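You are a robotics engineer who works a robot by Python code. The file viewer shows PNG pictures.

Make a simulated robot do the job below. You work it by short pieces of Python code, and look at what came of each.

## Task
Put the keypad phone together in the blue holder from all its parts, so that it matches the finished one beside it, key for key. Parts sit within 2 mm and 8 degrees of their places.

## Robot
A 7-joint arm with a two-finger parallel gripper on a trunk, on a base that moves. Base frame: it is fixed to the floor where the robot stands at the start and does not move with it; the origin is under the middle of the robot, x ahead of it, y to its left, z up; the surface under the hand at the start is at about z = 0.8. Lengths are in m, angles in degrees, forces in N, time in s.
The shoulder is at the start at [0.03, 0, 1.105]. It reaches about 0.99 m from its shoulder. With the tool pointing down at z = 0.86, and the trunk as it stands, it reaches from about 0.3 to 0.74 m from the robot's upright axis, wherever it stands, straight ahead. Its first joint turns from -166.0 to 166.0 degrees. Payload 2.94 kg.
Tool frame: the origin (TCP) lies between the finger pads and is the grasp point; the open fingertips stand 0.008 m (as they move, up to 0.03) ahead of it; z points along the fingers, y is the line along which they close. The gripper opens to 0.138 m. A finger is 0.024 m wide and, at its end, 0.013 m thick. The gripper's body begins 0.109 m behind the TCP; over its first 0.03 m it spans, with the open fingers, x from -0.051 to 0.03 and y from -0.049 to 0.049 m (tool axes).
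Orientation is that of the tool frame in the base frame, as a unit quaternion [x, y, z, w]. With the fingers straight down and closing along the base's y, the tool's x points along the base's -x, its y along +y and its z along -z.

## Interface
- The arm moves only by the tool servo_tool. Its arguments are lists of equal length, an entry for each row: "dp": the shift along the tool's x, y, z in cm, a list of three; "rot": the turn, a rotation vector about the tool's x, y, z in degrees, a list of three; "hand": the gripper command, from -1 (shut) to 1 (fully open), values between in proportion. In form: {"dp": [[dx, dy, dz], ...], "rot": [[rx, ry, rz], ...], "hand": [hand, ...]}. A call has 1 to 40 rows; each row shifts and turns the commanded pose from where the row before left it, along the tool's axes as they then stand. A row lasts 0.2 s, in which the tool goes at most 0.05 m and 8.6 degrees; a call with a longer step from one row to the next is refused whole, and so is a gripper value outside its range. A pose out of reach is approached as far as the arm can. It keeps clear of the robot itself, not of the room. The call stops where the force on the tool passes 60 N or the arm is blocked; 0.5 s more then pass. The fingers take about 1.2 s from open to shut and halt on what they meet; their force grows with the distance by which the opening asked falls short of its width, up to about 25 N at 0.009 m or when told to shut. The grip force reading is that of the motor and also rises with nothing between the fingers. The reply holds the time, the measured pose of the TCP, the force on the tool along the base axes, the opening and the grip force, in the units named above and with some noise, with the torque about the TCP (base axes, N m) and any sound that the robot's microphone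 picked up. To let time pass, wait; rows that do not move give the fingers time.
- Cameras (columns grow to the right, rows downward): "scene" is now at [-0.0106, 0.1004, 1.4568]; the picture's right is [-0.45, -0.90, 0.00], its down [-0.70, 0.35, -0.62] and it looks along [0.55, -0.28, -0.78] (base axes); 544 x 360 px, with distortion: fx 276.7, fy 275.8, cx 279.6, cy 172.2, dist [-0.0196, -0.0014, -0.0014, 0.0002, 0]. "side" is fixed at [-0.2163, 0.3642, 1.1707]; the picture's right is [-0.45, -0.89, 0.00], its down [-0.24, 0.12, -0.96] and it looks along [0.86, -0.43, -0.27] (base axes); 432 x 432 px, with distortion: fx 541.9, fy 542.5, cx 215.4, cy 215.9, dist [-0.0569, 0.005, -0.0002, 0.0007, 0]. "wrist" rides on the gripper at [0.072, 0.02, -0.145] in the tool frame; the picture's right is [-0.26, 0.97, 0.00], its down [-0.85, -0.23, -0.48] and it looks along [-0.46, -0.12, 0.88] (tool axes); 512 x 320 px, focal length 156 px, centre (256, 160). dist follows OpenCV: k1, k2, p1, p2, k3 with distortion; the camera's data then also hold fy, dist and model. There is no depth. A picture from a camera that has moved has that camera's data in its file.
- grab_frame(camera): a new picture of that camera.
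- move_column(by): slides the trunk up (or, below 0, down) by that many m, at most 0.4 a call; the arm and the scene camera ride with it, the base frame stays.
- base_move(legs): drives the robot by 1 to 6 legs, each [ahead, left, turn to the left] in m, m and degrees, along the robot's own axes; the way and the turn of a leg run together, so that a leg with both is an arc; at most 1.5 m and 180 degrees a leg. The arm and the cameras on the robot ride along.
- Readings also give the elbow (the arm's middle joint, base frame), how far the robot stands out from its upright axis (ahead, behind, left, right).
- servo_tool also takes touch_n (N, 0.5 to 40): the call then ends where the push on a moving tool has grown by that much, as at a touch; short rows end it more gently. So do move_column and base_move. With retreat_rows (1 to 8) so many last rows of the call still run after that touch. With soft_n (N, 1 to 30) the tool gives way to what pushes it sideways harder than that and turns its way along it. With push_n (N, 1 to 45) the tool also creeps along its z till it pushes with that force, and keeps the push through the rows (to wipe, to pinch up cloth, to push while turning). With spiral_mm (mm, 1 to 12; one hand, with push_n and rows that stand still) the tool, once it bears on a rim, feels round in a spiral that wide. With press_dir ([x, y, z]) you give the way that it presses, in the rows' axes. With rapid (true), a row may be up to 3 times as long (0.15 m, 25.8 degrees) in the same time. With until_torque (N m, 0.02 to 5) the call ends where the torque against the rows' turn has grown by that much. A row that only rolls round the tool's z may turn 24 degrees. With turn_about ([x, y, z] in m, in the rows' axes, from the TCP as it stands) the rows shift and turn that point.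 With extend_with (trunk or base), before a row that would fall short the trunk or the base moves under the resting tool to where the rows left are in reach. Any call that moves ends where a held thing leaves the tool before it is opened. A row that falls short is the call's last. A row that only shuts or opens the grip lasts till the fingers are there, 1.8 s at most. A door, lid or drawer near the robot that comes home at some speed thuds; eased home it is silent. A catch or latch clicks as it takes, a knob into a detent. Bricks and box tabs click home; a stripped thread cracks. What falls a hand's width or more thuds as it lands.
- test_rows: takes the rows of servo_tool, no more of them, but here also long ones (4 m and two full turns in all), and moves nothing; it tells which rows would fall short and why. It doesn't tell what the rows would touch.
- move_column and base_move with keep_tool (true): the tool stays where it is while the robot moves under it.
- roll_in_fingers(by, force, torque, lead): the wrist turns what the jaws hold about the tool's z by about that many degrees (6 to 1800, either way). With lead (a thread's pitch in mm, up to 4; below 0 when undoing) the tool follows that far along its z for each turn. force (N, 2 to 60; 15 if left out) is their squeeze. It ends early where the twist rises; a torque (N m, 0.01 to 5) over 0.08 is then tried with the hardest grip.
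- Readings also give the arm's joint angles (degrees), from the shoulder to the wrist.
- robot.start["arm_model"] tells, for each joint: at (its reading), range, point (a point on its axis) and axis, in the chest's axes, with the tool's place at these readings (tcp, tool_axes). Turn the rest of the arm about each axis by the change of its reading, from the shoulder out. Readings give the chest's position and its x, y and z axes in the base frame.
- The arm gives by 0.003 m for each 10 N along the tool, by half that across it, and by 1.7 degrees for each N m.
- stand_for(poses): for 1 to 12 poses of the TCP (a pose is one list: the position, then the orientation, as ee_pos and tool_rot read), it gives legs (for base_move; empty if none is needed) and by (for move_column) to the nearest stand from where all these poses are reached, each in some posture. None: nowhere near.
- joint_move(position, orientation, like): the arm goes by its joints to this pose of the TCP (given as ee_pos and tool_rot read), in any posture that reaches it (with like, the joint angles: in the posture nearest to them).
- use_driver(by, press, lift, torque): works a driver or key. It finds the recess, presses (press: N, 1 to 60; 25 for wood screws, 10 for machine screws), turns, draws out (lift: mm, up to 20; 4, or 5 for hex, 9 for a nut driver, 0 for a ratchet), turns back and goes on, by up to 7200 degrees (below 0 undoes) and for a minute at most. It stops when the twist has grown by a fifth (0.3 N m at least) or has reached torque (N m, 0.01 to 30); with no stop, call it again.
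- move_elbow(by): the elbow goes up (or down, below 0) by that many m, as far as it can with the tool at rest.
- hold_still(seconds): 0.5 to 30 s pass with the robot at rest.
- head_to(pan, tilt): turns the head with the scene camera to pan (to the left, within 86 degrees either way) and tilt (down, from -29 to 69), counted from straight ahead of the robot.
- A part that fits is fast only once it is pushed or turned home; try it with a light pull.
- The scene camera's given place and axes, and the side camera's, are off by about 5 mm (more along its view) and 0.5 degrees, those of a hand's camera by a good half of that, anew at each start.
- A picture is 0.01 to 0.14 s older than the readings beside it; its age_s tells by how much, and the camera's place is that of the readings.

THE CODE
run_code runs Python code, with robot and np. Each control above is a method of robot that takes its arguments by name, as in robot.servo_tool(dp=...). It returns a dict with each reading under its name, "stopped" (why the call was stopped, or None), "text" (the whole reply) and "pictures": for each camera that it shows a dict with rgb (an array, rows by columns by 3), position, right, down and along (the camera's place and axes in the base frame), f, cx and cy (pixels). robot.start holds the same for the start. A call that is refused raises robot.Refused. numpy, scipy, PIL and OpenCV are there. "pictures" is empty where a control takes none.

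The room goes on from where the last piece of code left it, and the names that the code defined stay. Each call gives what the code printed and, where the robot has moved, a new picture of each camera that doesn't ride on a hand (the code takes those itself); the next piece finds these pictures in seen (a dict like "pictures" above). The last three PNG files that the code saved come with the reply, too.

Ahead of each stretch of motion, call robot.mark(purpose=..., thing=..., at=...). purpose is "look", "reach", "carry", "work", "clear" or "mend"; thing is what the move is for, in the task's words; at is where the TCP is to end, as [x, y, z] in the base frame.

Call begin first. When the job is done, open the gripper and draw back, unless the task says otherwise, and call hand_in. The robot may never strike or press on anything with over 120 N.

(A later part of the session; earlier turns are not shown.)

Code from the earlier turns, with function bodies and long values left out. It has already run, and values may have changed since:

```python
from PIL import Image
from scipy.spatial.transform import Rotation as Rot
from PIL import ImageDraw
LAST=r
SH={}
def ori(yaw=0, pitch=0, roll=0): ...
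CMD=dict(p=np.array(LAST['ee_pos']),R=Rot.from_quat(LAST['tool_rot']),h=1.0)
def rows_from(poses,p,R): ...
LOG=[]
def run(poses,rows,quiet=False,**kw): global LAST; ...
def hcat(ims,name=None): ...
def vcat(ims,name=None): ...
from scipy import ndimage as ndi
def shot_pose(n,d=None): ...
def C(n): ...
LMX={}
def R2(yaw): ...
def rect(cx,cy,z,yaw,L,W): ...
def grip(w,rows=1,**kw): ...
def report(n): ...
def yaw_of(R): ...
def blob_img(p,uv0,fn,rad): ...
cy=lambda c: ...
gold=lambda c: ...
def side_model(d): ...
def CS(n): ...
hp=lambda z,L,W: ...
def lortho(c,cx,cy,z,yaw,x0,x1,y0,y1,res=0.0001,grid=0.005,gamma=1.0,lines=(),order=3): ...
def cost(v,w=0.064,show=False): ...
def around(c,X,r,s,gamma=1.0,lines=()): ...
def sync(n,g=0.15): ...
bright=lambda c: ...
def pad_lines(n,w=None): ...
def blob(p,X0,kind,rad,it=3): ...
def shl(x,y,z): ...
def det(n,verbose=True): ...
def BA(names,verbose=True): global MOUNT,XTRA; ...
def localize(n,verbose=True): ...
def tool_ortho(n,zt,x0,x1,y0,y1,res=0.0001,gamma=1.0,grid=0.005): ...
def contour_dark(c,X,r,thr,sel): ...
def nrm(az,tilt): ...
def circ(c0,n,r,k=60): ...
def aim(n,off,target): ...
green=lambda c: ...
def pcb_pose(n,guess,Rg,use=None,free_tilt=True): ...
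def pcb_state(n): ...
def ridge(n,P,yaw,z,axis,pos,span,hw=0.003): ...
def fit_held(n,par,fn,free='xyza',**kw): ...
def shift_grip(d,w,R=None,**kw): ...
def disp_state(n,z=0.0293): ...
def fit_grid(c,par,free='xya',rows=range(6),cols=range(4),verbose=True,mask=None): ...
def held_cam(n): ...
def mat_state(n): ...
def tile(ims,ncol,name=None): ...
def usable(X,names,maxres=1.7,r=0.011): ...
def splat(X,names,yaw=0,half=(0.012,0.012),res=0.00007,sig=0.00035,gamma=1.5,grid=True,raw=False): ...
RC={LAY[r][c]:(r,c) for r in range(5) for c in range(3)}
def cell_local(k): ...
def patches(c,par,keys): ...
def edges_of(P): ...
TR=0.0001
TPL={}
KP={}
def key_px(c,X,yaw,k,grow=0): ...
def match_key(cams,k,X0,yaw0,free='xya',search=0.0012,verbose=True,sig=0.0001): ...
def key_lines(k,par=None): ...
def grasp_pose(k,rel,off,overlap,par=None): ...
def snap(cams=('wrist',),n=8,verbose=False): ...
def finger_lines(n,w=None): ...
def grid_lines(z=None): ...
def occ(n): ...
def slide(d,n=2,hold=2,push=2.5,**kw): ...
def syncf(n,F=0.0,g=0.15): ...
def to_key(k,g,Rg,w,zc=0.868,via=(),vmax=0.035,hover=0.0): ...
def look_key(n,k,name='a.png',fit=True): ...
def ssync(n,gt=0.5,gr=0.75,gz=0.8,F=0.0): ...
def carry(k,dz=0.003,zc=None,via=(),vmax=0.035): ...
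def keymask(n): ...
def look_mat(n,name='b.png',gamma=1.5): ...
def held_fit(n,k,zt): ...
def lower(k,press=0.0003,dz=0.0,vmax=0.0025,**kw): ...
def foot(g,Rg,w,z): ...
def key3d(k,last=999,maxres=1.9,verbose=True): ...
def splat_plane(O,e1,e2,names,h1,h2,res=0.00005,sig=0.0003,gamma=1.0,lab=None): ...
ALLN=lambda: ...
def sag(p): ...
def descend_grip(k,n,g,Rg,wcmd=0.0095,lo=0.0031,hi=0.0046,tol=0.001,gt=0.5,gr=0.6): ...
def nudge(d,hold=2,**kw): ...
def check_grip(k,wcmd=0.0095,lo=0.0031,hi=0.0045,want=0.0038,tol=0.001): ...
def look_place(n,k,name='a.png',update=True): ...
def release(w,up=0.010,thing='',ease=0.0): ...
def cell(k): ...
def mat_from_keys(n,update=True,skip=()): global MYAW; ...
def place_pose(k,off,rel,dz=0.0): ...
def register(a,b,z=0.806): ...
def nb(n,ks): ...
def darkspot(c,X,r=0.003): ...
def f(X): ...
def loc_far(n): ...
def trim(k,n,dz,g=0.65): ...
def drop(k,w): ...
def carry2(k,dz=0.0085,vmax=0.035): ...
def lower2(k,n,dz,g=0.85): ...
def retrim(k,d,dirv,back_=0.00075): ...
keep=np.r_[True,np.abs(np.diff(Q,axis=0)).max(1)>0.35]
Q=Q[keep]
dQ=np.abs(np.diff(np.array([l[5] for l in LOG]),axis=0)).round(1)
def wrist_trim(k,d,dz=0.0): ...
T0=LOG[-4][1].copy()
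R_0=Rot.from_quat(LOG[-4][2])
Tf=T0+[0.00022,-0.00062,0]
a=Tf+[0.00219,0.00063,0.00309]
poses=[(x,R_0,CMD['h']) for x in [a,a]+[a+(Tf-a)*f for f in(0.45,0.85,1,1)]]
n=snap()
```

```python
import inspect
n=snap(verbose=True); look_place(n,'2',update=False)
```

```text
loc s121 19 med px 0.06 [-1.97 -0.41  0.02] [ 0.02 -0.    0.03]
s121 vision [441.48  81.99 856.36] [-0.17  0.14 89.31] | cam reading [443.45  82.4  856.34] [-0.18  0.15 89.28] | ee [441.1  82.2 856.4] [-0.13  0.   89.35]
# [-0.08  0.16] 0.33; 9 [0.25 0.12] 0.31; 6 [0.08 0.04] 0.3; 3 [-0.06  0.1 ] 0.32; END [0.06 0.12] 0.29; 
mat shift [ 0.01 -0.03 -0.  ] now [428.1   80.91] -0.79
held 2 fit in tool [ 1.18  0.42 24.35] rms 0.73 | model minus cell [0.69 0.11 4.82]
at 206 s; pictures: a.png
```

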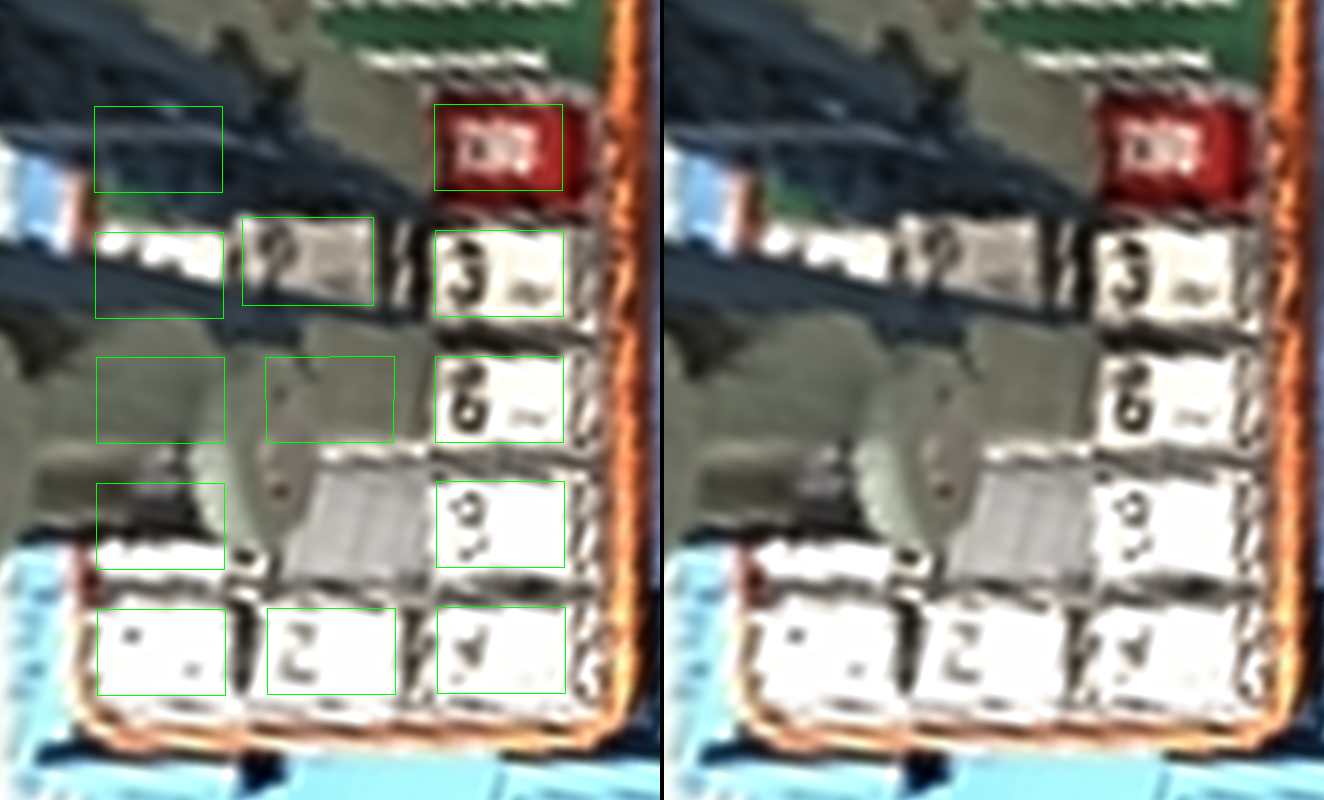

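```python
for l in LOG[-12:]:
    print(l[0],(l[1]*1000).round(2),(l[3]*1000).round(1),np.round(l[5],2),l[6])
for i in range(110,122):
    n=f's{i}'
    if n in SH: 
        p,R=shot_pose(n); print(n,(p*1000).round(2),np.degrees((R*ori(89.2).inv()).as_rotvec()).round(2))
print(LAST['text'])
```

```text
194.1 [403.03  83.73 856.97] [403.6  83.9 856.9] [-56.8  20.5 -29.7 138.7  23.7  25.4 -81.9] [-0.1, -0.3, -0.2]
195.1 [403.58  83.88 856.97] [404.6  84.6 857.1] [-56.7  20.6 -29.6 138.5  23.6  25.5 -81.8] [0.0, -0.2, 0.6]
195.7 [403.58  83.88 856.97] [404.6  84.6 857.1] [-56.8  20.6 -29.7 138.6  23.6  25.5 -81.8] [-0.7, -0.2, -0.8]
197.9 [491.55 203.09 837.25] [491.2 202.1 838.2] [-57.4  36.9 -25.  112.4  25.2  36.  -83.4] [-0.3, -0.6, 0.6]
199.1 [491.5  203.39 829.94] [492.  203.9 830.6] [-56.9  37.9 -24.4 112.1  25.7  35.2 -83.6] [-0.2, 0.0, 0.4]
199.7 [491.5  203.39 829.94] [492.  203.8 830.6] [-57.   37.9 -24.5 112.1  25.8  35.2 -83.2] [-0.1, -0.1, 0.4]
201.8 [442.31  83.01 859.71] [444.1  82.  860.1] [-52.8  23.5 -29.8 132.5  24.   28.8 -85.6] [0.6, -0.5, -0.3]
202.7 [440.85  81.82 856.85] [440.4  81.8 857.1] [-52.7  23.8 -29.3 132.9  24.4  28.2 -85.7] [0.6, 0.5, -0.5]
203.6 [441.07  81.32 856.85] [441.7  81.3 856.2] [-52.4  23.8 -29.3 132.9  24.4  28.2 -85.9] [0.7, 0.4, -0.2]
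204.1 [441.15  81.5  856.75] [441.2  81.6 856.6] [-52.7  23.8 -29.3 132.9  24.4  28.2 -85.7] [0.1, -0.2, 0.1]
204.6 [441.39  80.96 856.75] [441.1  82.2 856.9] [-52.5  23.9 -29.3 132.8  24.4  28.2 -85.8] [-0.5, 0.1, 0.4]
206.0 [441.07  81.2  856.85] [441.1  82.2 856.4] [-52.3  23.9 -29.1 132.8  24.4  28.1 -85.8] [-0.4, -0.2, 0.6]
s110 [403.3   83.85 857.16] [-0.19  0.22 -0.29]
s111 [403.33  83.89 857.19] [-0.21  0.23 -0.28]
s112 [491.27 202.36 837.66] [-0.21 -0.27 10.22]
s113 [491.81 203.67 830.05] [-0.2  -0.19 10.19]
s114 [491.76 203.63 829.9 ] [-0.29 -0.18  9.65]
s115 [443.28  82.27 860.  ] [-0.11 -0.1   0.11]
s116 [440.61  82.64 857.03] [-0.17 -0.07  0.09]
s117 [441.11  81.11 857.03] [-0.09 -0.05  0.08]
s118 [440.46  82.7  856.89] [-0.18 -0.09  0.15]
s119 [441.5   82.04 857.05] [-0.14 -0.05  0.1 ]
s120 [441.46  82.   856.42] [-0.18 -0.03  0.1 ]
s121 [441.48  81.99 856.36] [-0.19 -0.02  0.11]
t: 206.0
ee_pos: [0.4411, 0.0822, 0.8564]
tool_rot: [-0.703, 0.711, -0.001, 0.0]
wrist_force: [-0.4, -0.2, 0.6]
wrist_torque: [0.01, -0.03, -0.01]
grip_width: 0.0098
gripper_force: 8.2
joint angles: [-52.3, 23.9, -29.1, 132.8, 24.4, 28.1, -85.8]
elbow: [0.2521, 0.0563, 1.4214]
joints allow a turn about the tool's z of: [300.0, -170.0]
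trunk travel left (down, up): [-0.325, 0.129]
robot x, y, heading: [0.1023, -0.0706, 0.1]
stands out: [0.389, 0.283, 0.283, 0.283]
chest position: [0.1005, -0.0698, 1.1056]
chest axes: [[1.0, 0.0, -0.0001], [0.0, 1.0, 0.0], [0.0001, 0.0, 1.0]]
head pan, tilt: [-26.5, 51.7]
at 206 s; pictures: none, as the robot has not moved
```

```python
p,R=shot_pose('s121'); er=np.r_[p[:2]-[0.1,-0.07],0]; er/=np.linalg.norm(er); et=np.array([-er[1],er[0],0])
tgt=p-er*0.00105-et*0.0001; tgt[2]=0.8569
print(((tgt-CMD['p'])*1000).round(2))
r=nudge(tgt-CMD['p'],hold=1); n=snap(verbose=True); look_place(n,'2')
```

```text
[-0.51  0.28  0.05]
t=206.5 rows=2 ee=[0.4424, 0.0815, 0.857] err_mm=[1.8 0.  0.1] err_deg=[-0.07 -0.07  0.14] F=[-0.3, 0.1, 0.0] T=[0.01, -0.01, -0.03] w=0.0098 gf=8.2 stop=None joints allow a turn about the tool's z of: [300.0, -170.0]
loc s122 19 med px 0.04 [-1.58  0.03 -0.4 ] [ 0.    0.03 -0.01]
s122 vision [440.5   82.54 856.31] [-0.2   0.08 89.33] | cam reading [442.09  82.51 856.71] [-0.22  0.06 89.35] | ee [442.4  81.5 857. ] [-0.13  0.   89.35]
# [-0.18  0.17] 0.41; 9 [0.33 0.11] 0.38; 6 [0.12 0.04] 0.26; 3 [-0.06  0.06] 0.31; END [0.05 0.13] 0.33; 
mat shift [ 0.01  0.02 -0.02] now [428.1   80.93] -0.81
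held 2 fit in tool [ 1.17  0.42 24.35] rms 0.72 | model minus cell [-0.26  0.64  4.76]
at 207 s; pictures: scene, side, a.png
```

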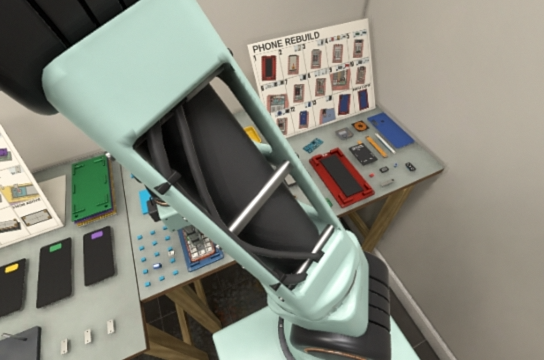

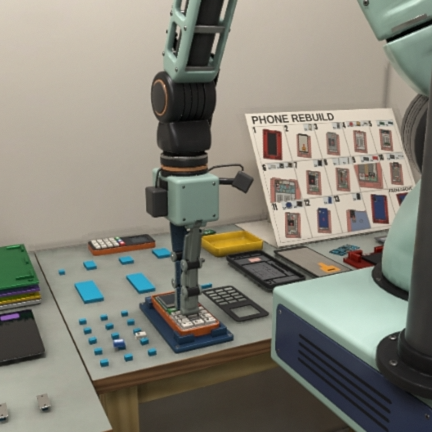

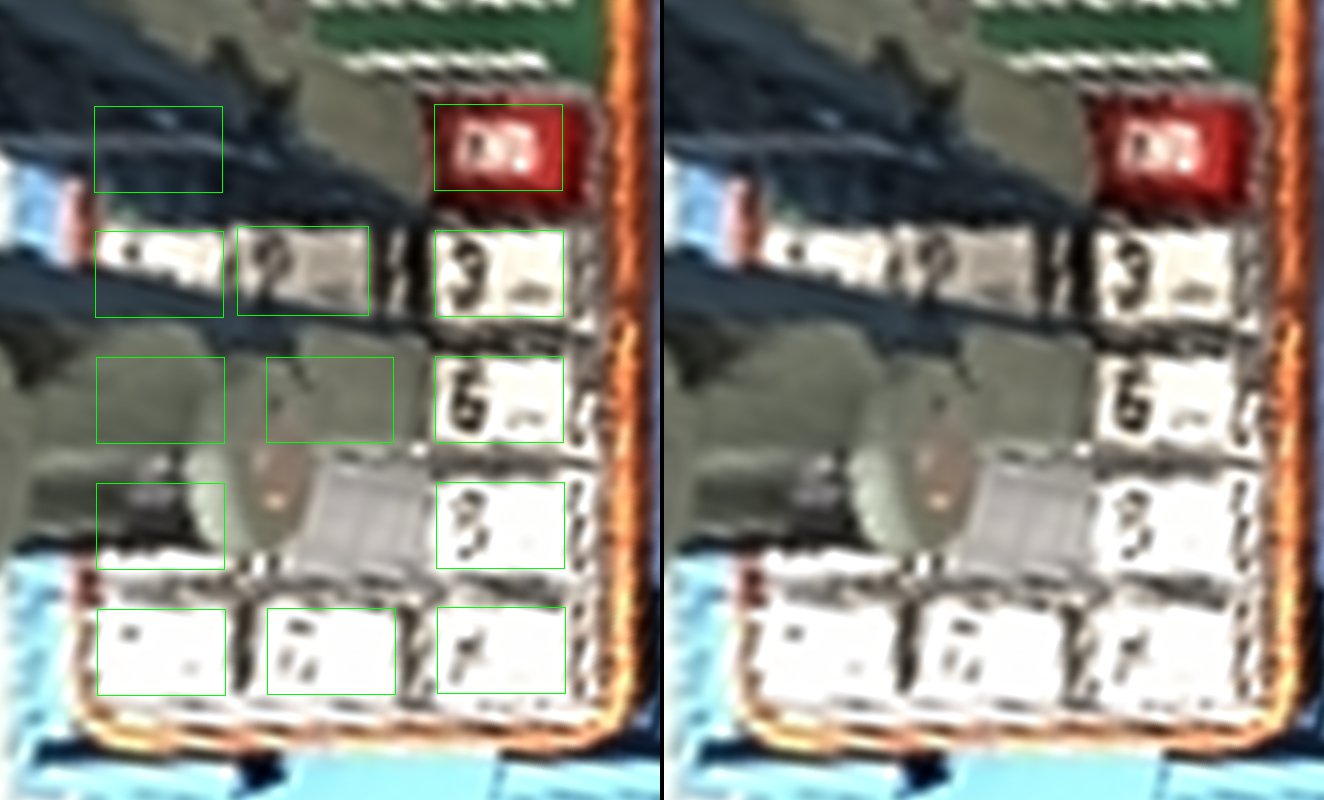

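```python
p0=CMD['p'].copy(); b=p0+np.array([0.00022,-0.00055,0.0002]); dv=np.array([-0.6,0.8,0]); a=b-dv*0.0009+[0,0,0.0004]
poses=[(x,CMD['R'],CMD['h']) for x in(a,a,b,b)]
r=run(poses,rows_from(poses,CMD['p'],CMD['R']),quiet=True); n=snap(verbose=True); look_place(n,'2')
```

```text
t=207.4 rows=4 ee=[0.4412, 0.0814, 0.8572] err_mm=[0.4 0.5 0.1] err_deg=[-0.07 -0.07  0.14] F=[0.3, 0.4, -0.1] T=[0.0, 0.0, 0.02] w=0.0098 gf=8.4 stop=None joints allow a turn about the tool's z of: [300.0, -170.0]
loc s123 19 med px 0.07 [-1.51 -0.34  0.33] [ 0.04 -0.02 -0.01]
s123 vision [440.97  81.02 857.36] [-0.14  0.04 89.32] | cam reading [442.49  81.36 857.02] [-0.16  0.08 89.32] | ee [441.2  81.4 857.2] [-0.13  0.   89.35]
# [0.02 0.13] 0.32; 9 [0.25 0.21] 0.3; 6 [ 0.08 -0.02] 0.35; 3 [-0.15  0.07] 0.32; END [0.01 0.14] 0.4; 
mat shift [ 0.11  0.04 -0.02] now [428.22  80.98] -0.83
held 2 fit in tool [ 1.07  0.17 24.35] rms 0.69 | model minus cell [ 0.09 -0.89  5.81]
at 207 s; pictures: scene, side, a.png
```

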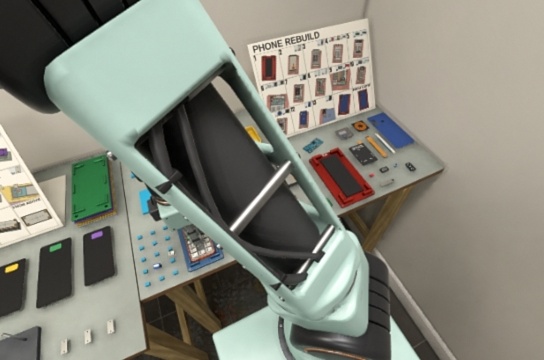

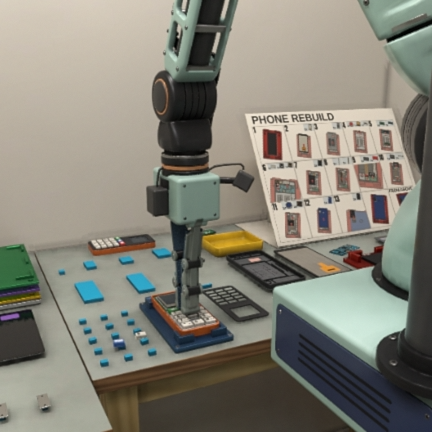

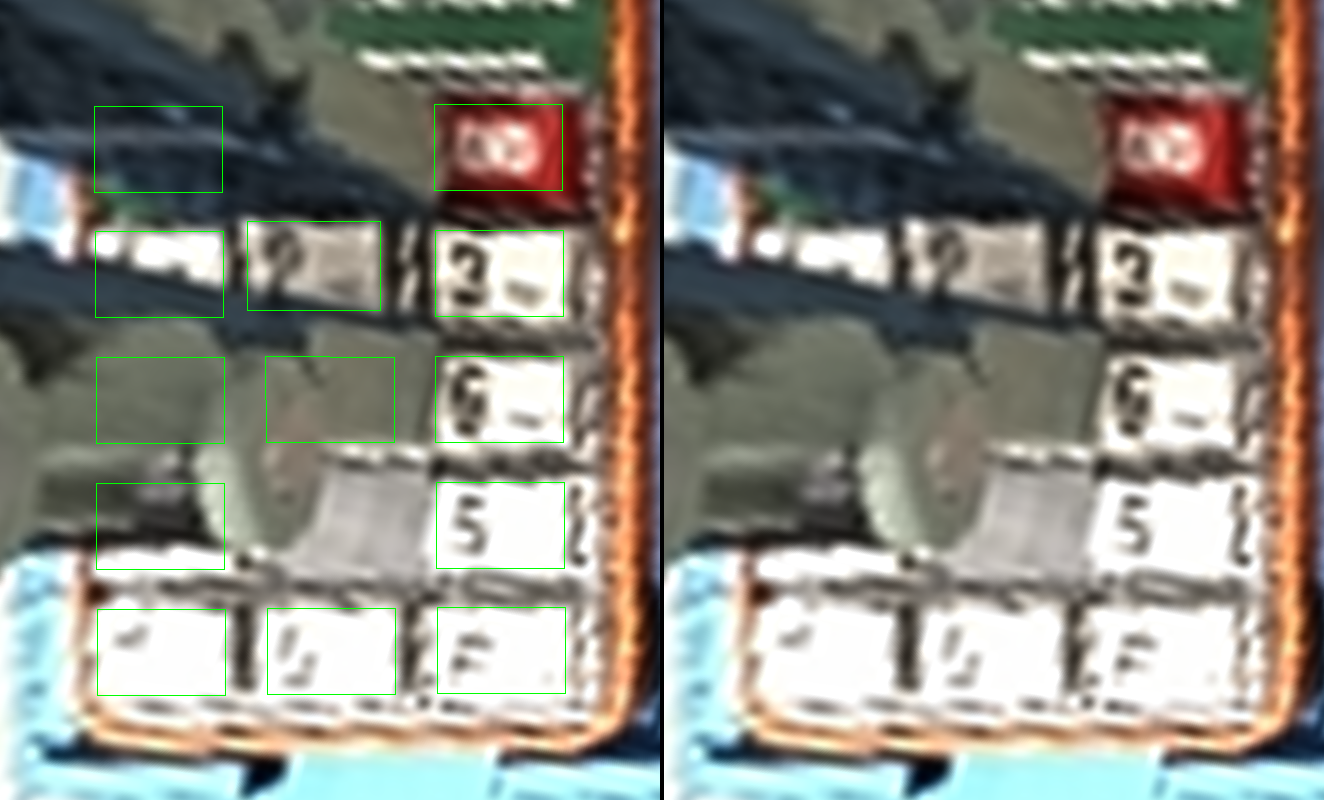

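```python
for l in LOG[-9:]:
    print(l[0],(l[1]*1000).round(2),np.degrees((Rot.from_quat(l[2])*ori(89.2).inv()).as_rotvec()).round(3),np.round(l[5],2))
am=robot.start['arm_model']; print(am)
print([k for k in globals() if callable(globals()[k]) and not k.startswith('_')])
```

```text
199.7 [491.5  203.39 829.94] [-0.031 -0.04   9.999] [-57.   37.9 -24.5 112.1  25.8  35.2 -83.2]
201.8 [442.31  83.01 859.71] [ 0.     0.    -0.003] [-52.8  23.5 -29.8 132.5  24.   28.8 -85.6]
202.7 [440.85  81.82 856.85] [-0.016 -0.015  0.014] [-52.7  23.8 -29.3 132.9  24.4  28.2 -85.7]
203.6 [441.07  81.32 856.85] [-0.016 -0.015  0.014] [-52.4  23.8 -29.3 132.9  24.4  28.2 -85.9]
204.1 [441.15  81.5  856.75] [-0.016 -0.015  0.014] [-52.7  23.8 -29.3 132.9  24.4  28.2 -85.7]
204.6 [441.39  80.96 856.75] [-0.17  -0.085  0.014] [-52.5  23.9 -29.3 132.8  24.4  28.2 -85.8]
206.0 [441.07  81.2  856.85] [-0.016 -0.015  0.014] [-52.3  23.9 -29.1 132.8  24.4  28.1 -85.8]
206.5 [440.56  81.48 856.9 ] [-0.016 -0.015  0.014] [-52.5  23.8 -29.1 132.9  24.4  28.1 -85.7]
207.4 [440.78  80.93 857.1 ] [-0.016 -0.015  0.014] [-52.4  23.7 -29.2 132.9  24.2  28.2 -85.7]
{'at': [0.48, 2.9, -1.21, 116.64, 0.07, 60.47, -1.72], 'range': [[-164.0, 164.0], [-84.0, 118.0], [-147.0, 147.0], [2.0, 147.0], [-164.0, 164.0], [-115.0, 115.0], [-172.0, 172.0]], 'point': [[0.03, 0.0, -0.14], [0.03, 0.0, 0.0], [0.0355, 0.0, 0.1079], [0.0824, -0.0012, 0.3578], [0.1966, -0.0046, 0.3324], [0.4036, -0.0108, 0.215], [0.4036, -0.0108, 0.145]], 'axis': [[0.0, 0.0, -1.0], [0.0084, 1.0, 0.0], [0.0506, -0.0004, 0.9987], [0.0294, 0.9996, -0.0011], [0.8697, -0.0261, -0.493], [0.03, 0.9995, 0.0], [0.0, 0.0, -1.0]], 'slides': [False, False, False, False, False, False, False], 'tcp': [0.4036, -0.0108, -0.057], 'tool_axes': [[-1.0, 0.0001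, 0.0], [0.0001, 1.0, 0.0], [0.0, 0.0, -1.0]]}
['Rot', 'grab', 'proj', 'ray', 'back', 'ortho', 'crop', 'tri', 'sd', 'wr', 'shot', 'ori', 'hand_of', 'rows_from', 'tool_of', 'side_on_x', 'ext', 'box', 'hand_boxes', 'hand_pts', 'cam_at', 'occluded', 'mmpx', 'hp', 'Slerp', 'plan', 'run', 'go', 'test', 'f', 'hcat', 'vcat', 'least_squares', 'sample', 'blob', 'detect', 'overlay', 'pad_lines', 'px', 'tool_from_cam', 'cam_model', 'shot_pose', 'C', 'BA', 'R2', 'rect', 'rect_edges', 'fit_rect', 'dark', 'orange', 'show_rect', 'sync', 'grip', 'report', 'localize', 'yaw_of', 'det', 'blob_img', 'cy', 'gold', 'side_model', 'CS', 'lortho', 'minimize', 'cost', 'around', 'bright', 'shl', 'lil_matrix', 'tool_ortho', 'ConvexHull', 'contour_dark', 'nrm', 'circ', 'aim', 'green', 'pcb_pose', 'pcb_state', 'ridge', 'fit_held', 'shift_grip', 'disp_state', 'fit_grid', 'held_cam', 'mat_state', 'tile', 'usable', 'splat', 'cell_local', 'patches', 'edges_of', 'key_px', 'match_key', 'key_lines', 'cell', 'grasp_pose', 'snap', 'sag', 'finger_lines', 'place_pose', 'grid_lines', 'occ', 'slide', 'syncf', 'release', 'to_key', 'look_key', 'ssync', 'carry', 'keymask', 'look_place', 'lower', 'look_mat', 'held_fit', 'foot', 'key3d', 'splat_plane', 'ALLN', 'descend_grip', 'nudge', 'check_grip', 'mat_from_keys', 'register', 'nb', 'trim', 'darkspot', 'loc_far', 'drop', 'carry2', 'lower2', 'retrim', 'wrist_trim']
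at 207 s; pictures: none, as the robot has not moved
```

```python
r=nudge(np.array([0.44095,0.08110,0.8567])-CMD['p'],hold=1); n=snap(verbose=True); look_place(n,'2'); print(LAST['joint angles'])
```

```text
t=207.9 rows=2 ee=[0.4425, 0.082, 0.8559] err_mm=[ 1.5  0.9 -0.8] err_deg=[-0.07 -0.07  0.14] F=[-0.4, 0.1, -0.7] T=[0.01, 0.01, -0.03] w=0.0098 gf=8.3 stop=None joints allow a turn about the tool's z of: [300.0, -170.0]
loc s124 19 med px 0.06 [-0.53  0.74  0.21] [-0.02  0.02  0.02]
s124 vision [441.32  81.94 856.35] [-0.13  0.11 89.34] | cam reading [441.85  81.2  856.14] [-0.14  0.08 89.31] | ee [442.5  82.  855.9] [-0.13  0.   89.35]
# [-0.12  0.16] 0.17; 9 [0.26 0.08] 0.33; 6 [0.08 0.03] 0.35; 3 [-0.    0.14] 0.37; END [-0.01  0.12] 0.27; 
mat shift [-0.09 -0.09  0.04] now [428.13  80.89] -0.8
held 2 fit in tool [ 1.17  0.42 24.35] rms 0.72 | model minus cell [0.5  0.09 4.8 ]
[-52.3, 23.9, -29.1, 132.8, 24.3, 28.1, -85.7]
at 208 s; pictures: scene, side, a.png
```

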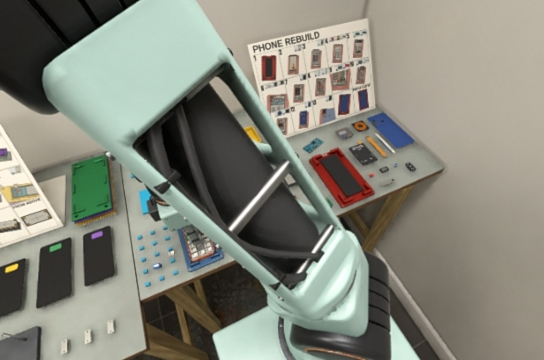

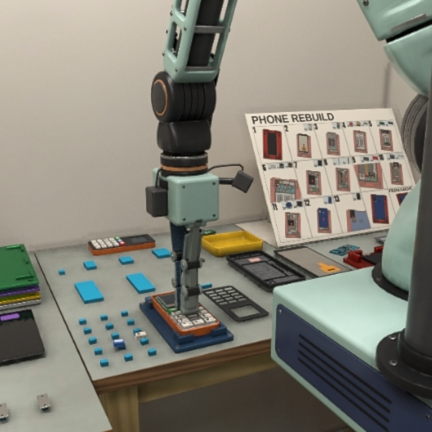

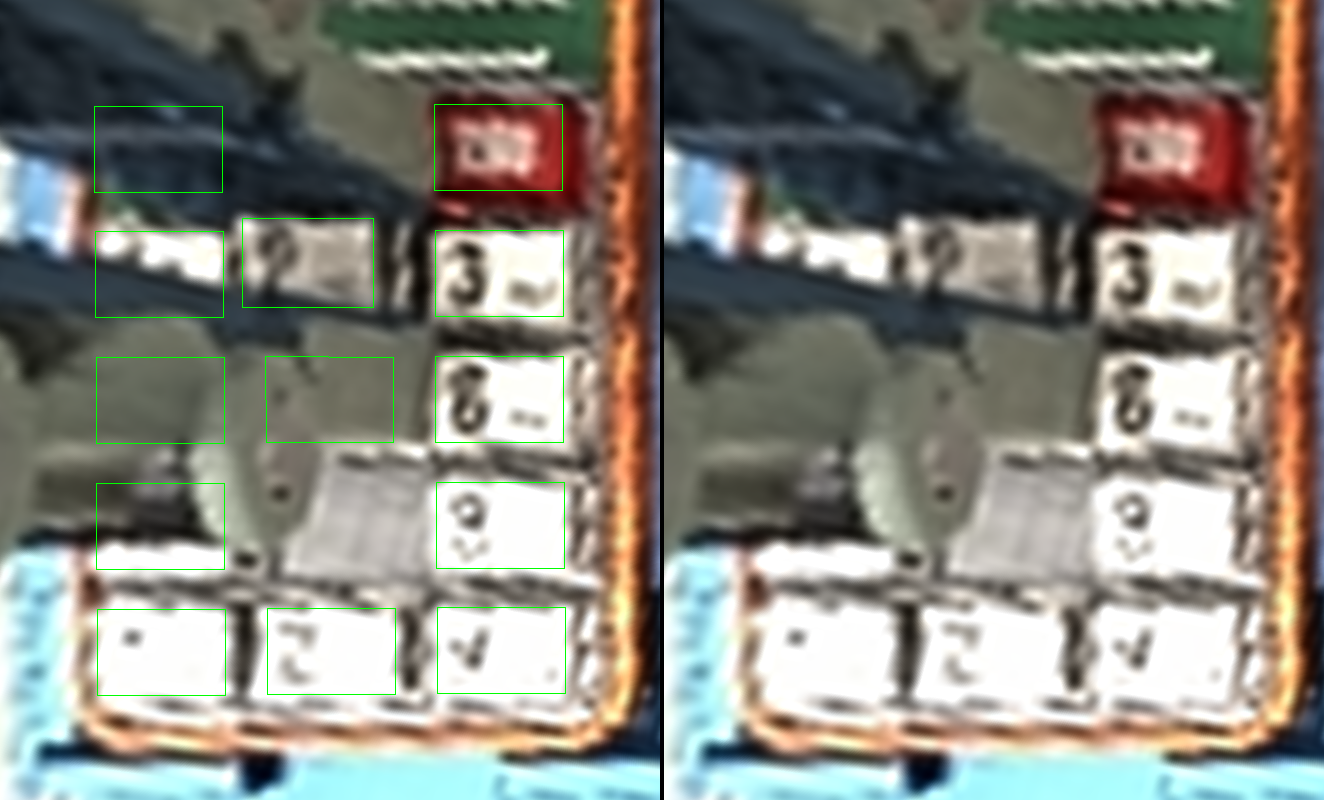

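```python
n=drop('2',0.0132)
```

```text
t=208.5 rows=1 ee=[0.4428, 0.082, 0.8563] err_mm=[ 1.9  0.9 -0.4] err_deg=[-0.07 -0.07  0.14] F=[1.2, -0.5, 1.6] T=[-0.01, -0.03, 0.02] w=0.0129 gf=0.0 stop=None mean force: [0.47, 0.05, 0.73] joints allow a turn about the tool's z of: [300.0, -170.0]
loc s125 19 med px 0.08 [-0.51  0.76  0.28] [ 0.03 -0.    0.01]
s125 vision [441.64  81.9  856.76] [-0.14  0.01 89.33] | cam reading [442.15  81.14 856.48] [-0.16  0.03 89.32] | ee [442.8  82.  856.3] [-0.13  0.   89.35]
# [-0.11  0.17] 0.48; 9 [0.25 0.11] 0.31; 6 [0.17 0.06] 0.28; 3 [-0.02  0.05] 0.28; END [-0.05  0.14] 0.36; 
mat shift [-0.06  0.07 -0.04] now [428.07  80.96] -0.84
2 [440.55  80.57 827.2 ] yaw -0.8 rms 0.57 views 1
dropped at [-0.1 -0.2]
at 209 s; pictures: scene, side, a.png
```

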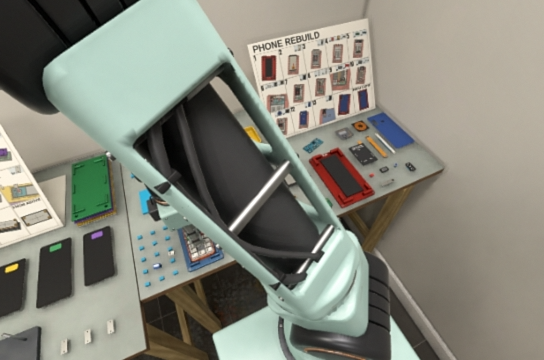

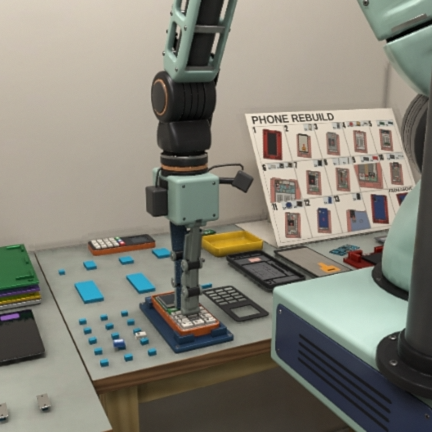

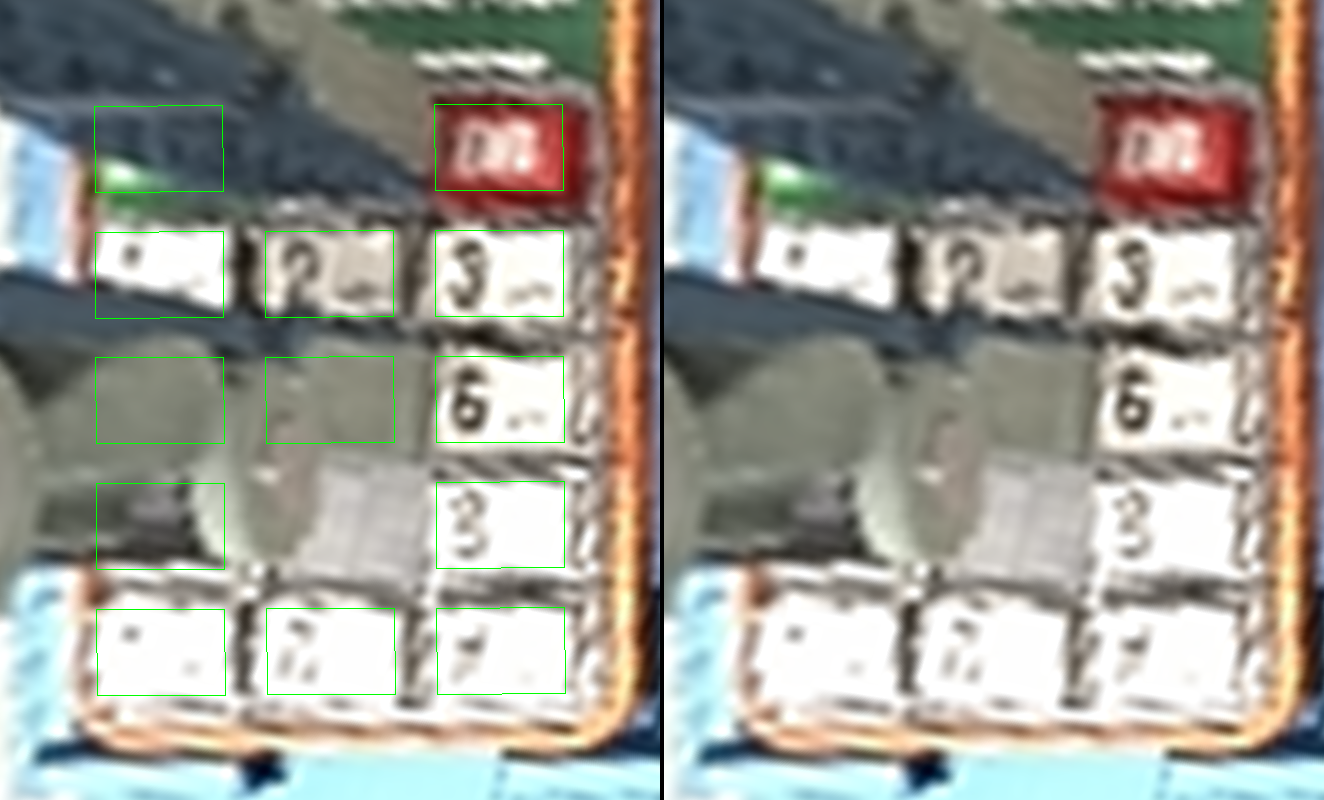

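```python
g,Rg=grasp_pose('8',0,(-0.0055,0),0.0040); print(g, KP['8'])
ns=usable(KP['8'][:3],ALLN(),r=0.02); print(ns)
def best(X,ns,m=3):
    return sorted(ns,key=lambda n:np.linalg.norm(C(n)['position']-X))[:m]
b=best(KP['8'][:3],ns,4); print(b)
ims=[lortho(C(n),0.444,0.16,0.8056,0,-0.04,0.04,-0.04,0.04,res=0.00016,grid=0.01,lines=foot(g,Rg,0.018,0.8056)+[rect(*KP['8'][:3],KP['8'][3],0.01,0.0144)]) for n in b[:3]]
hcat(ims).save('a.png')
print({k:(np.array(v)*1000).round(1) for k,v in LMX.items() if not k.startswith(('ho','pad','qpad'))})
```

```text
[0.438836   0.15201962 0.8304936 ] [ 0.44426636  0.15114717  0.8053915  -9.12725759]
[('s5', np.float64(1.2068205136904087)), ('s6', np.float64(1.1706450678462836)), ('s7', np.float64(1.1752589290267699)), ('s24', np.float64(1.2337648740158633)), ('s25', np.float64(1.206067506464322)), ('s26', np.float64(1.211011883323652)), ('s27', np.float64(1.2111424683798169)), ('s30', np.float64(1.0167818326558034)), ('s31', np.float64(1.006688739738912)), ('s32', np.float64(1.0075056078564872)), ('s33', np.float64(1.0092826036680078)), ('s34', np.float64(1.0106487522793999)), ('s42', np.float64(0.9192462679251199)), ('s43', np.float64(0.8811604397053137)), ('s44', np.float64(0.8840496123866726)), ('s48', np.float64(0.9143777970324279)), ('s49', np.float64(0.9181612453298715)), ('s50', np.float64(1.431151720592643)), ('s54', np.float64(1.3611375135514843)), ('s55', np.float64(1.3526022041129293)), ('s56', np.float64(1.00943064350716)), ('s57', np.float64(0.9743229826024955)), ('s58', np.float64(0.979817214010759)), ('s61', np.float64(1.301214012959731)), ('s62', np.float64(1.2851769976843261)), ('s79', np.float64(0.9151137590549864)), ('s80', np.float64(0.8771105022716127)), ('s81', np.float64(0.8771639472102761)), ('s82', np.float64(1.2223409383660142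)), ('s83', np.float64(1.2115518834592423)), ('s84', np.float64(1.2081345385420994)), ('s90', np.float64(1.4970980240918796)), ('s91', np.float64(1.4838862493449225)), ('s92', np.float64(0.9743966691395766)), ('s93', np.float64(0.9746298967848017)), ('s99', np.float64(1.3965006050002502)), ('s100', np.float64(1.3702643068678206)), ('s101', np.float64(1.3690874800978994)), ('s102', np.float64(1.3704826177467848)), ('s112', np.float64(1.0164326674496724)), ('s113', np.float64(0.9709113813425418)), ('s114', np.float64(0.969000224066533))]
Traceback (most recent call last):
  File "code183", line 4, in best
    return sorted(ns,key=lambda n:np.linalg.norm(C(n)['position']-X))[:m]
           ~~~~~~^^^^^^^^^^^^^^^^^^^^^^^^^^^^^^^^^^^^^^^^^^^^^^^^^^^^
  File "code183", line 4, in <lambda>
    return sorted(ns,key=lambda n:np.linalg.norm(C(n)['position']-X))[:m]
                                                 ~^^^
  File "code16", line 15, in C
    c=cam_model(*shot_pose(n),MOUNT); c['rgb']=SH[n]['wrist']['rgb']; return c
                 ~~~~~~~~~^^^
  File "code16", line 11, in shot_pose
    p,R=tool_from_cam(SH[n]['wrist'])
                      ~~^^^
KeyError: ('s5', np.float64(1.2068205136904087))
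at 209 s; pictures: none, as the robot has not moved
```

```python
b=['s80','s93','s113']
ims=[lortho(C(n),0.444,0.16,0.8056,0,-0.04,0.04,-0.04,0.04,res=0.00016,grid=0.01,lines=foot(g,Rg,0.018,0.8056)+[rect(*KP['8'][:3],KP['8'][3],0.01,0.0144)]) for n in b[:3]]
hcat(ims).save('a.png')
print({k:(np.array(v)*1000).round(1).tolist() for k,v in LMX.items() if not k.startswith(('ho','pad','qpad'))})
```

```text
{'st01': [393.5, 185.3, 805.8], 'st02': [392.9, 153.4, 805.8], 'st10': [425.9, 216.6, 805.8], 'st12': [424.9, 152.9, 805.8], 'st20': [457.8, 216.2, 805.8], 'st22': [456.8, 152.4, 805.8], 'st30': [489.7, 215.7, 805.8], 'st31': [489.3, 183.7, 805.8], 'st32': [488.6, 151.8, 805.8], 'st40': [521.8, 215.2, 805.8], 'st41': [521.3, 183.2, 805.8], 'stSp': [737.4, 203.6, 805.8], 'stBa': [749.7, 148.5, 805.8], 'stA': [634.2, 0.4, 805.8], 'stB': [561.7, 1.5, 805.8], 'stC': [402.5, -110.6, 805.8], 'stE': [453.7, -231.2, 805.8], 'stF': [455.1, -151.1, 805.8], 'stMat': [753.8, 1.6, 805.8], 'xcm': [684.5, -55.2, 804.3], 'xf3': [817.1, 77.0, 816.1], 'xf6': [817.4, 89.6, 816.1], 'xf9': [817.7, 102.2, 816.1], 'xf#': [818.0, 114.8, 816.1], 'xf2': [834.1, 76.6, 816.1], 'xf8': [834.7, 101.8, 816.1], 'xf4': [851.4, 88.7, 816.1], 'xf7': [851.7, 101.3, 816.1]}
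at 209 s; pictures: a.png
```

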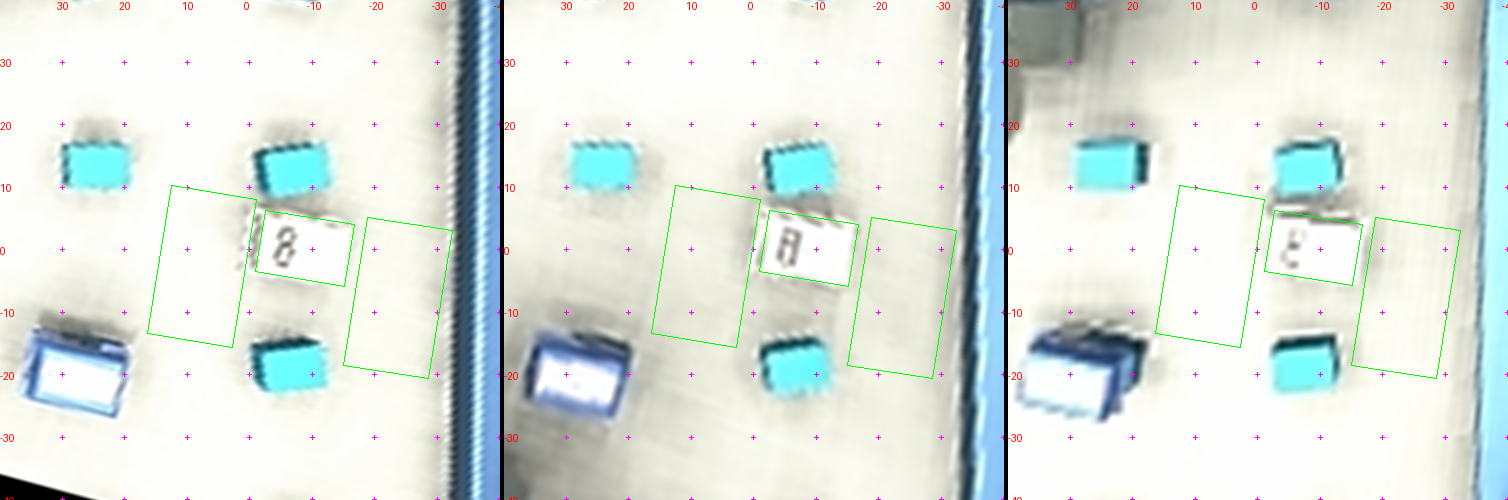

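```python
g,Rg=grasp_pose('MENU',0,(0.0055,0),0.0040); print(g)
r=to_key('MENU',g,Rg,0.0195,zc=0.870)
n=snap(verbose=True); look_key(n,'MENU',fit=False)
```

```text
[0.43009874 0.18710074 0.83773274]
t=212.5 rows=17 ee=[0.4299, 0.1875, 0.8369] err_mm=[-0.2  0.4 -1. ] err_deg=[-0.2   0.25 -0.06] F=[0.3, -0.4, 0.2] T=[0.0, 0.02, 0.03] w=0.0192 gf=0.1 stop=None joints allow a turn about the tool's z of: [180.0, -280.0]
loc s126 6 med px 0.04 [-0.49 -0.89 -0.34] [-0.05  0.03  0.06]
s126 vision [429.91 187.4  836.24] [ -0.14   0.24 -12.23] | cam reading [430.4  188.29 836.58] [ -0.08   0.22 -12.29] | ee [429.9 187.5 836.9] [ -0.23   0.23 -12.17]
KP in tool [ 5.16 -0.19 23.63] overlap 5.49
at 213 s; pictures: scene, side, a.png
```

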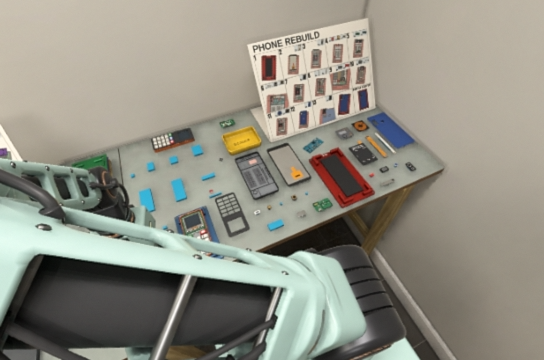

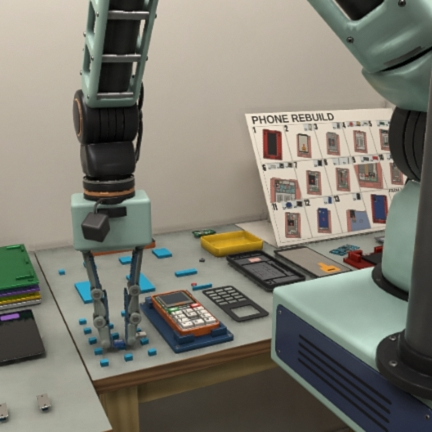

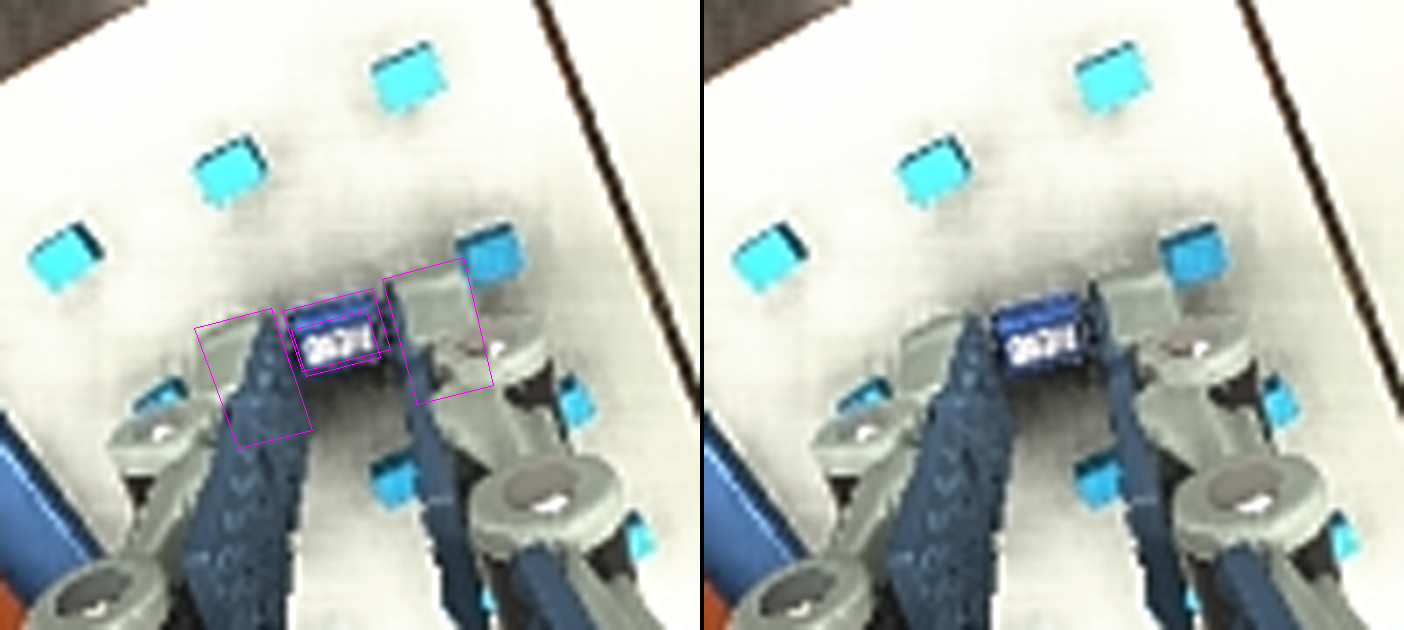

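```python
for a in (0,180):
    match_key([C('s126')],'MENU',KP['MENU'][:3],KP['MENU'][3]+a)
# several fresh frames give the same view; enlarge
I1=lortho(C('s126'),*KP['MENU'][:2],KP['MENU'][2],KP['MENU'][3],-0.01,0.01,-0.011,0.011,res=0.00004,grid=0,gamma=2.0)
T=TPL['MENU']; I2=Image.fromarray((255*ndi.gaussian_filter(T,0.0004/TR)[::-1,::-1]).clip(0,255).astype(np.uint8)).convert('RGB'); print(T.shape,TR)
I2=I2.resize((int(I2.width*TR/0.00004),int(I2.height*TR/0.00004)))
hcat([I1,I2]).save('a.png')
```

```text
MENU [424.73 188.27 812.63] yaw -13.0 rms 0.37 views 1
MENU [424.92 188.43 812.63] yaw 168.2 rms 0.39 views 1
(161, 201) 0.0001
at 213 s; pictures: a.png
```

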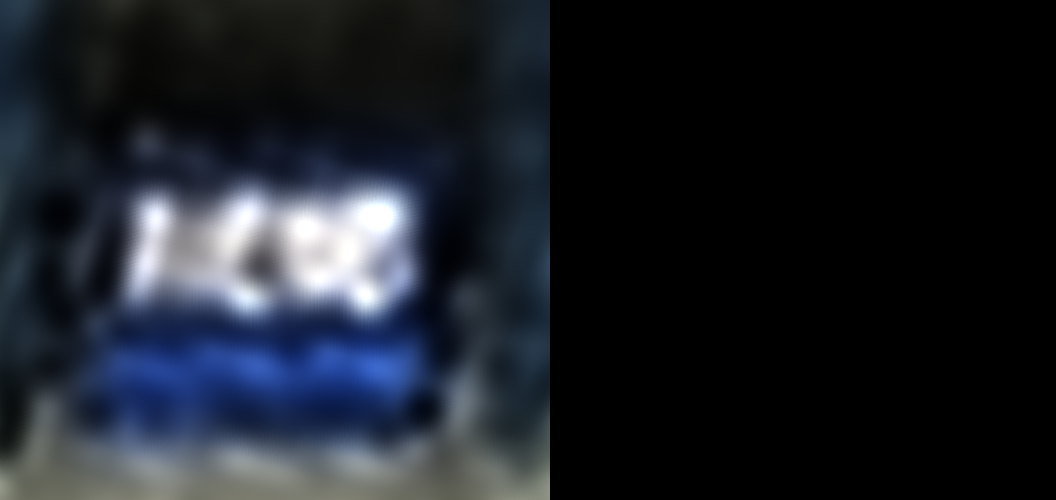

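```python
X=KP['MENU'][:3].copy(); us=usable(X,ALLN(),r=0.007); us=sorted(us,key=lambda t:t[1]); 
info=[]
for n_,s_ in us:
    c=C(n_); uv,val=key_px(c,X,KP['MENU'][3],'MENU'); info.append((n_,round(float(s_),2),len(val),round(float(val.mean()),2),round(float((val>0.97*val.max()).mean()),2)))
print(info); print(TPL['MENU'].min(),TPL['MENU'].max(),RC['MENU'])
ims=[lortho(C(n_),*X[:2],X[2],KP['MENU'][3],-0.006,0.006,-0.008,0.008,res=0.00007,grid=0,gamma=2.0) for n_,_ in us[:30]]
for I,(n_,_) in zip(ims,us): ImageDraw.Draw(I).text((2,2),n_,fill=(255,0,0))
vcat([hcat(ims[i:i+6]) for i in range(0,30,6)]).save('a.png')
T=TPL['MENU']; Image.fromarray((255*np.abs(T)[::-1,::-1]).clip(0,255).astype(np.uint8)).resize((603,483)).save('b.png')
```

```text
[('s80', 0.72, 177, 229.38, 0.52), ('s81', 0.72, 178, 225.54, 0.52), ('s48', 0.75, 165, 231.52, 0.53), ('s49', 0.75, 163, 231.25, 0.52), ('s79', 0.76, 159, 229.72, 0.52), ('s31', 0.85, 131, 230.89, 0.51), ('s32', 0.85, 130, 232.39, 0.52), ('s33', 0.85, 128, 231.97, 0.5), ('s34', 0.85, 128, 232.65, 0.52), ('s30', 0.86, 128, 230.99, 0.52), ('s43', 0.96, 99, 209.72, 0.58), ('s44', 0.97, 100, 211.26, 0.55), ('s8', 0.98, 97, 225.2, 0.49), ('s42', 1.0, 90, 213.49, 0.59), ('s6', 1.01, 90, 224.93, 0.52), ('s7', 1.01, 91, 224.03, 0.54), ('s25', 1.04, 87, 223.76, 0.53), ('s26', 1.04, 86, 224.42, 0.55), ('s27', 1.04, 87, 223.15, 0.52), ('s52', 1.04, 81, 223.44, 0.54), ('s84', 1.04, 86, 224.97, 0.55), ('s5', 1.04, 83, 226.66, 0.48), ('s83', 1.05, 84, 226.11, 0.51), ('s53', 1.05, 80, 224.87, 0.59), ('s82', 1.06, 84, 223.04, 0.54), ('s24', 1.06, 82, 227.05, 0.49), ('s92', 1.07, 79, 213.06, 0.54), ('s93', 1.07, 79, 213.99, 0.56), ('s114', 1.09, 77, 232.06, 0.48), ('s113', 1.09, 78, 232.2, 0.47), ('s78', 1.1, 76, 225.9, 0.53), ('s62', 1.12, 74, 222.92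, 0.53), ('s39', 1.12, 74, 222.9, 0.51), ('s40', 1.12, 76, 220.35, 0.54), ('s41', 1.12, 75, 221.01, 0.52), ('s77', 1.12, 72, 226.41, 0.53), ('s38', 1.13, 73, 220.24, 0.55), ('s61', 1.14, 71, 223.11, 0.59), ('s112', 1.14, 71, 234.26, 0.51), ('s37', 1.14, 71, 220.58, 0.55), ('s74', 1.15, 68, 223.92, 0.59), ('s73', 1.15, 68, 223.04, 0.6), ('s72', 1.17, 66, 223.78, 0.55), ('s55', 1.19, 68, 225.31, 0.5), ('s54', 1.19, 68, 223.96, 0.5), ('s126', 1.2, 63, 157.38, 0.08), ('s51', 1.24, 59, 224.59, 0.63), ('s50', 1.26, 58, 225.25, 0.55), ('s68', 1.32, 52, 226.43, 0.54), ('s67', 1.33, 53, 223.68, 0.55), ('s66', 1.35, 48, 227.67, 0.6), ('s101', 1.48, 43, 240.09, 0.67), ('s102', 1.48, 43, 240.79, 0.67), ('s100', 1.48, 43, 239.59, 0.67)]
-1.0 -0.0 (0, 1)
at 213 s; pictures: a.png, b.png
```

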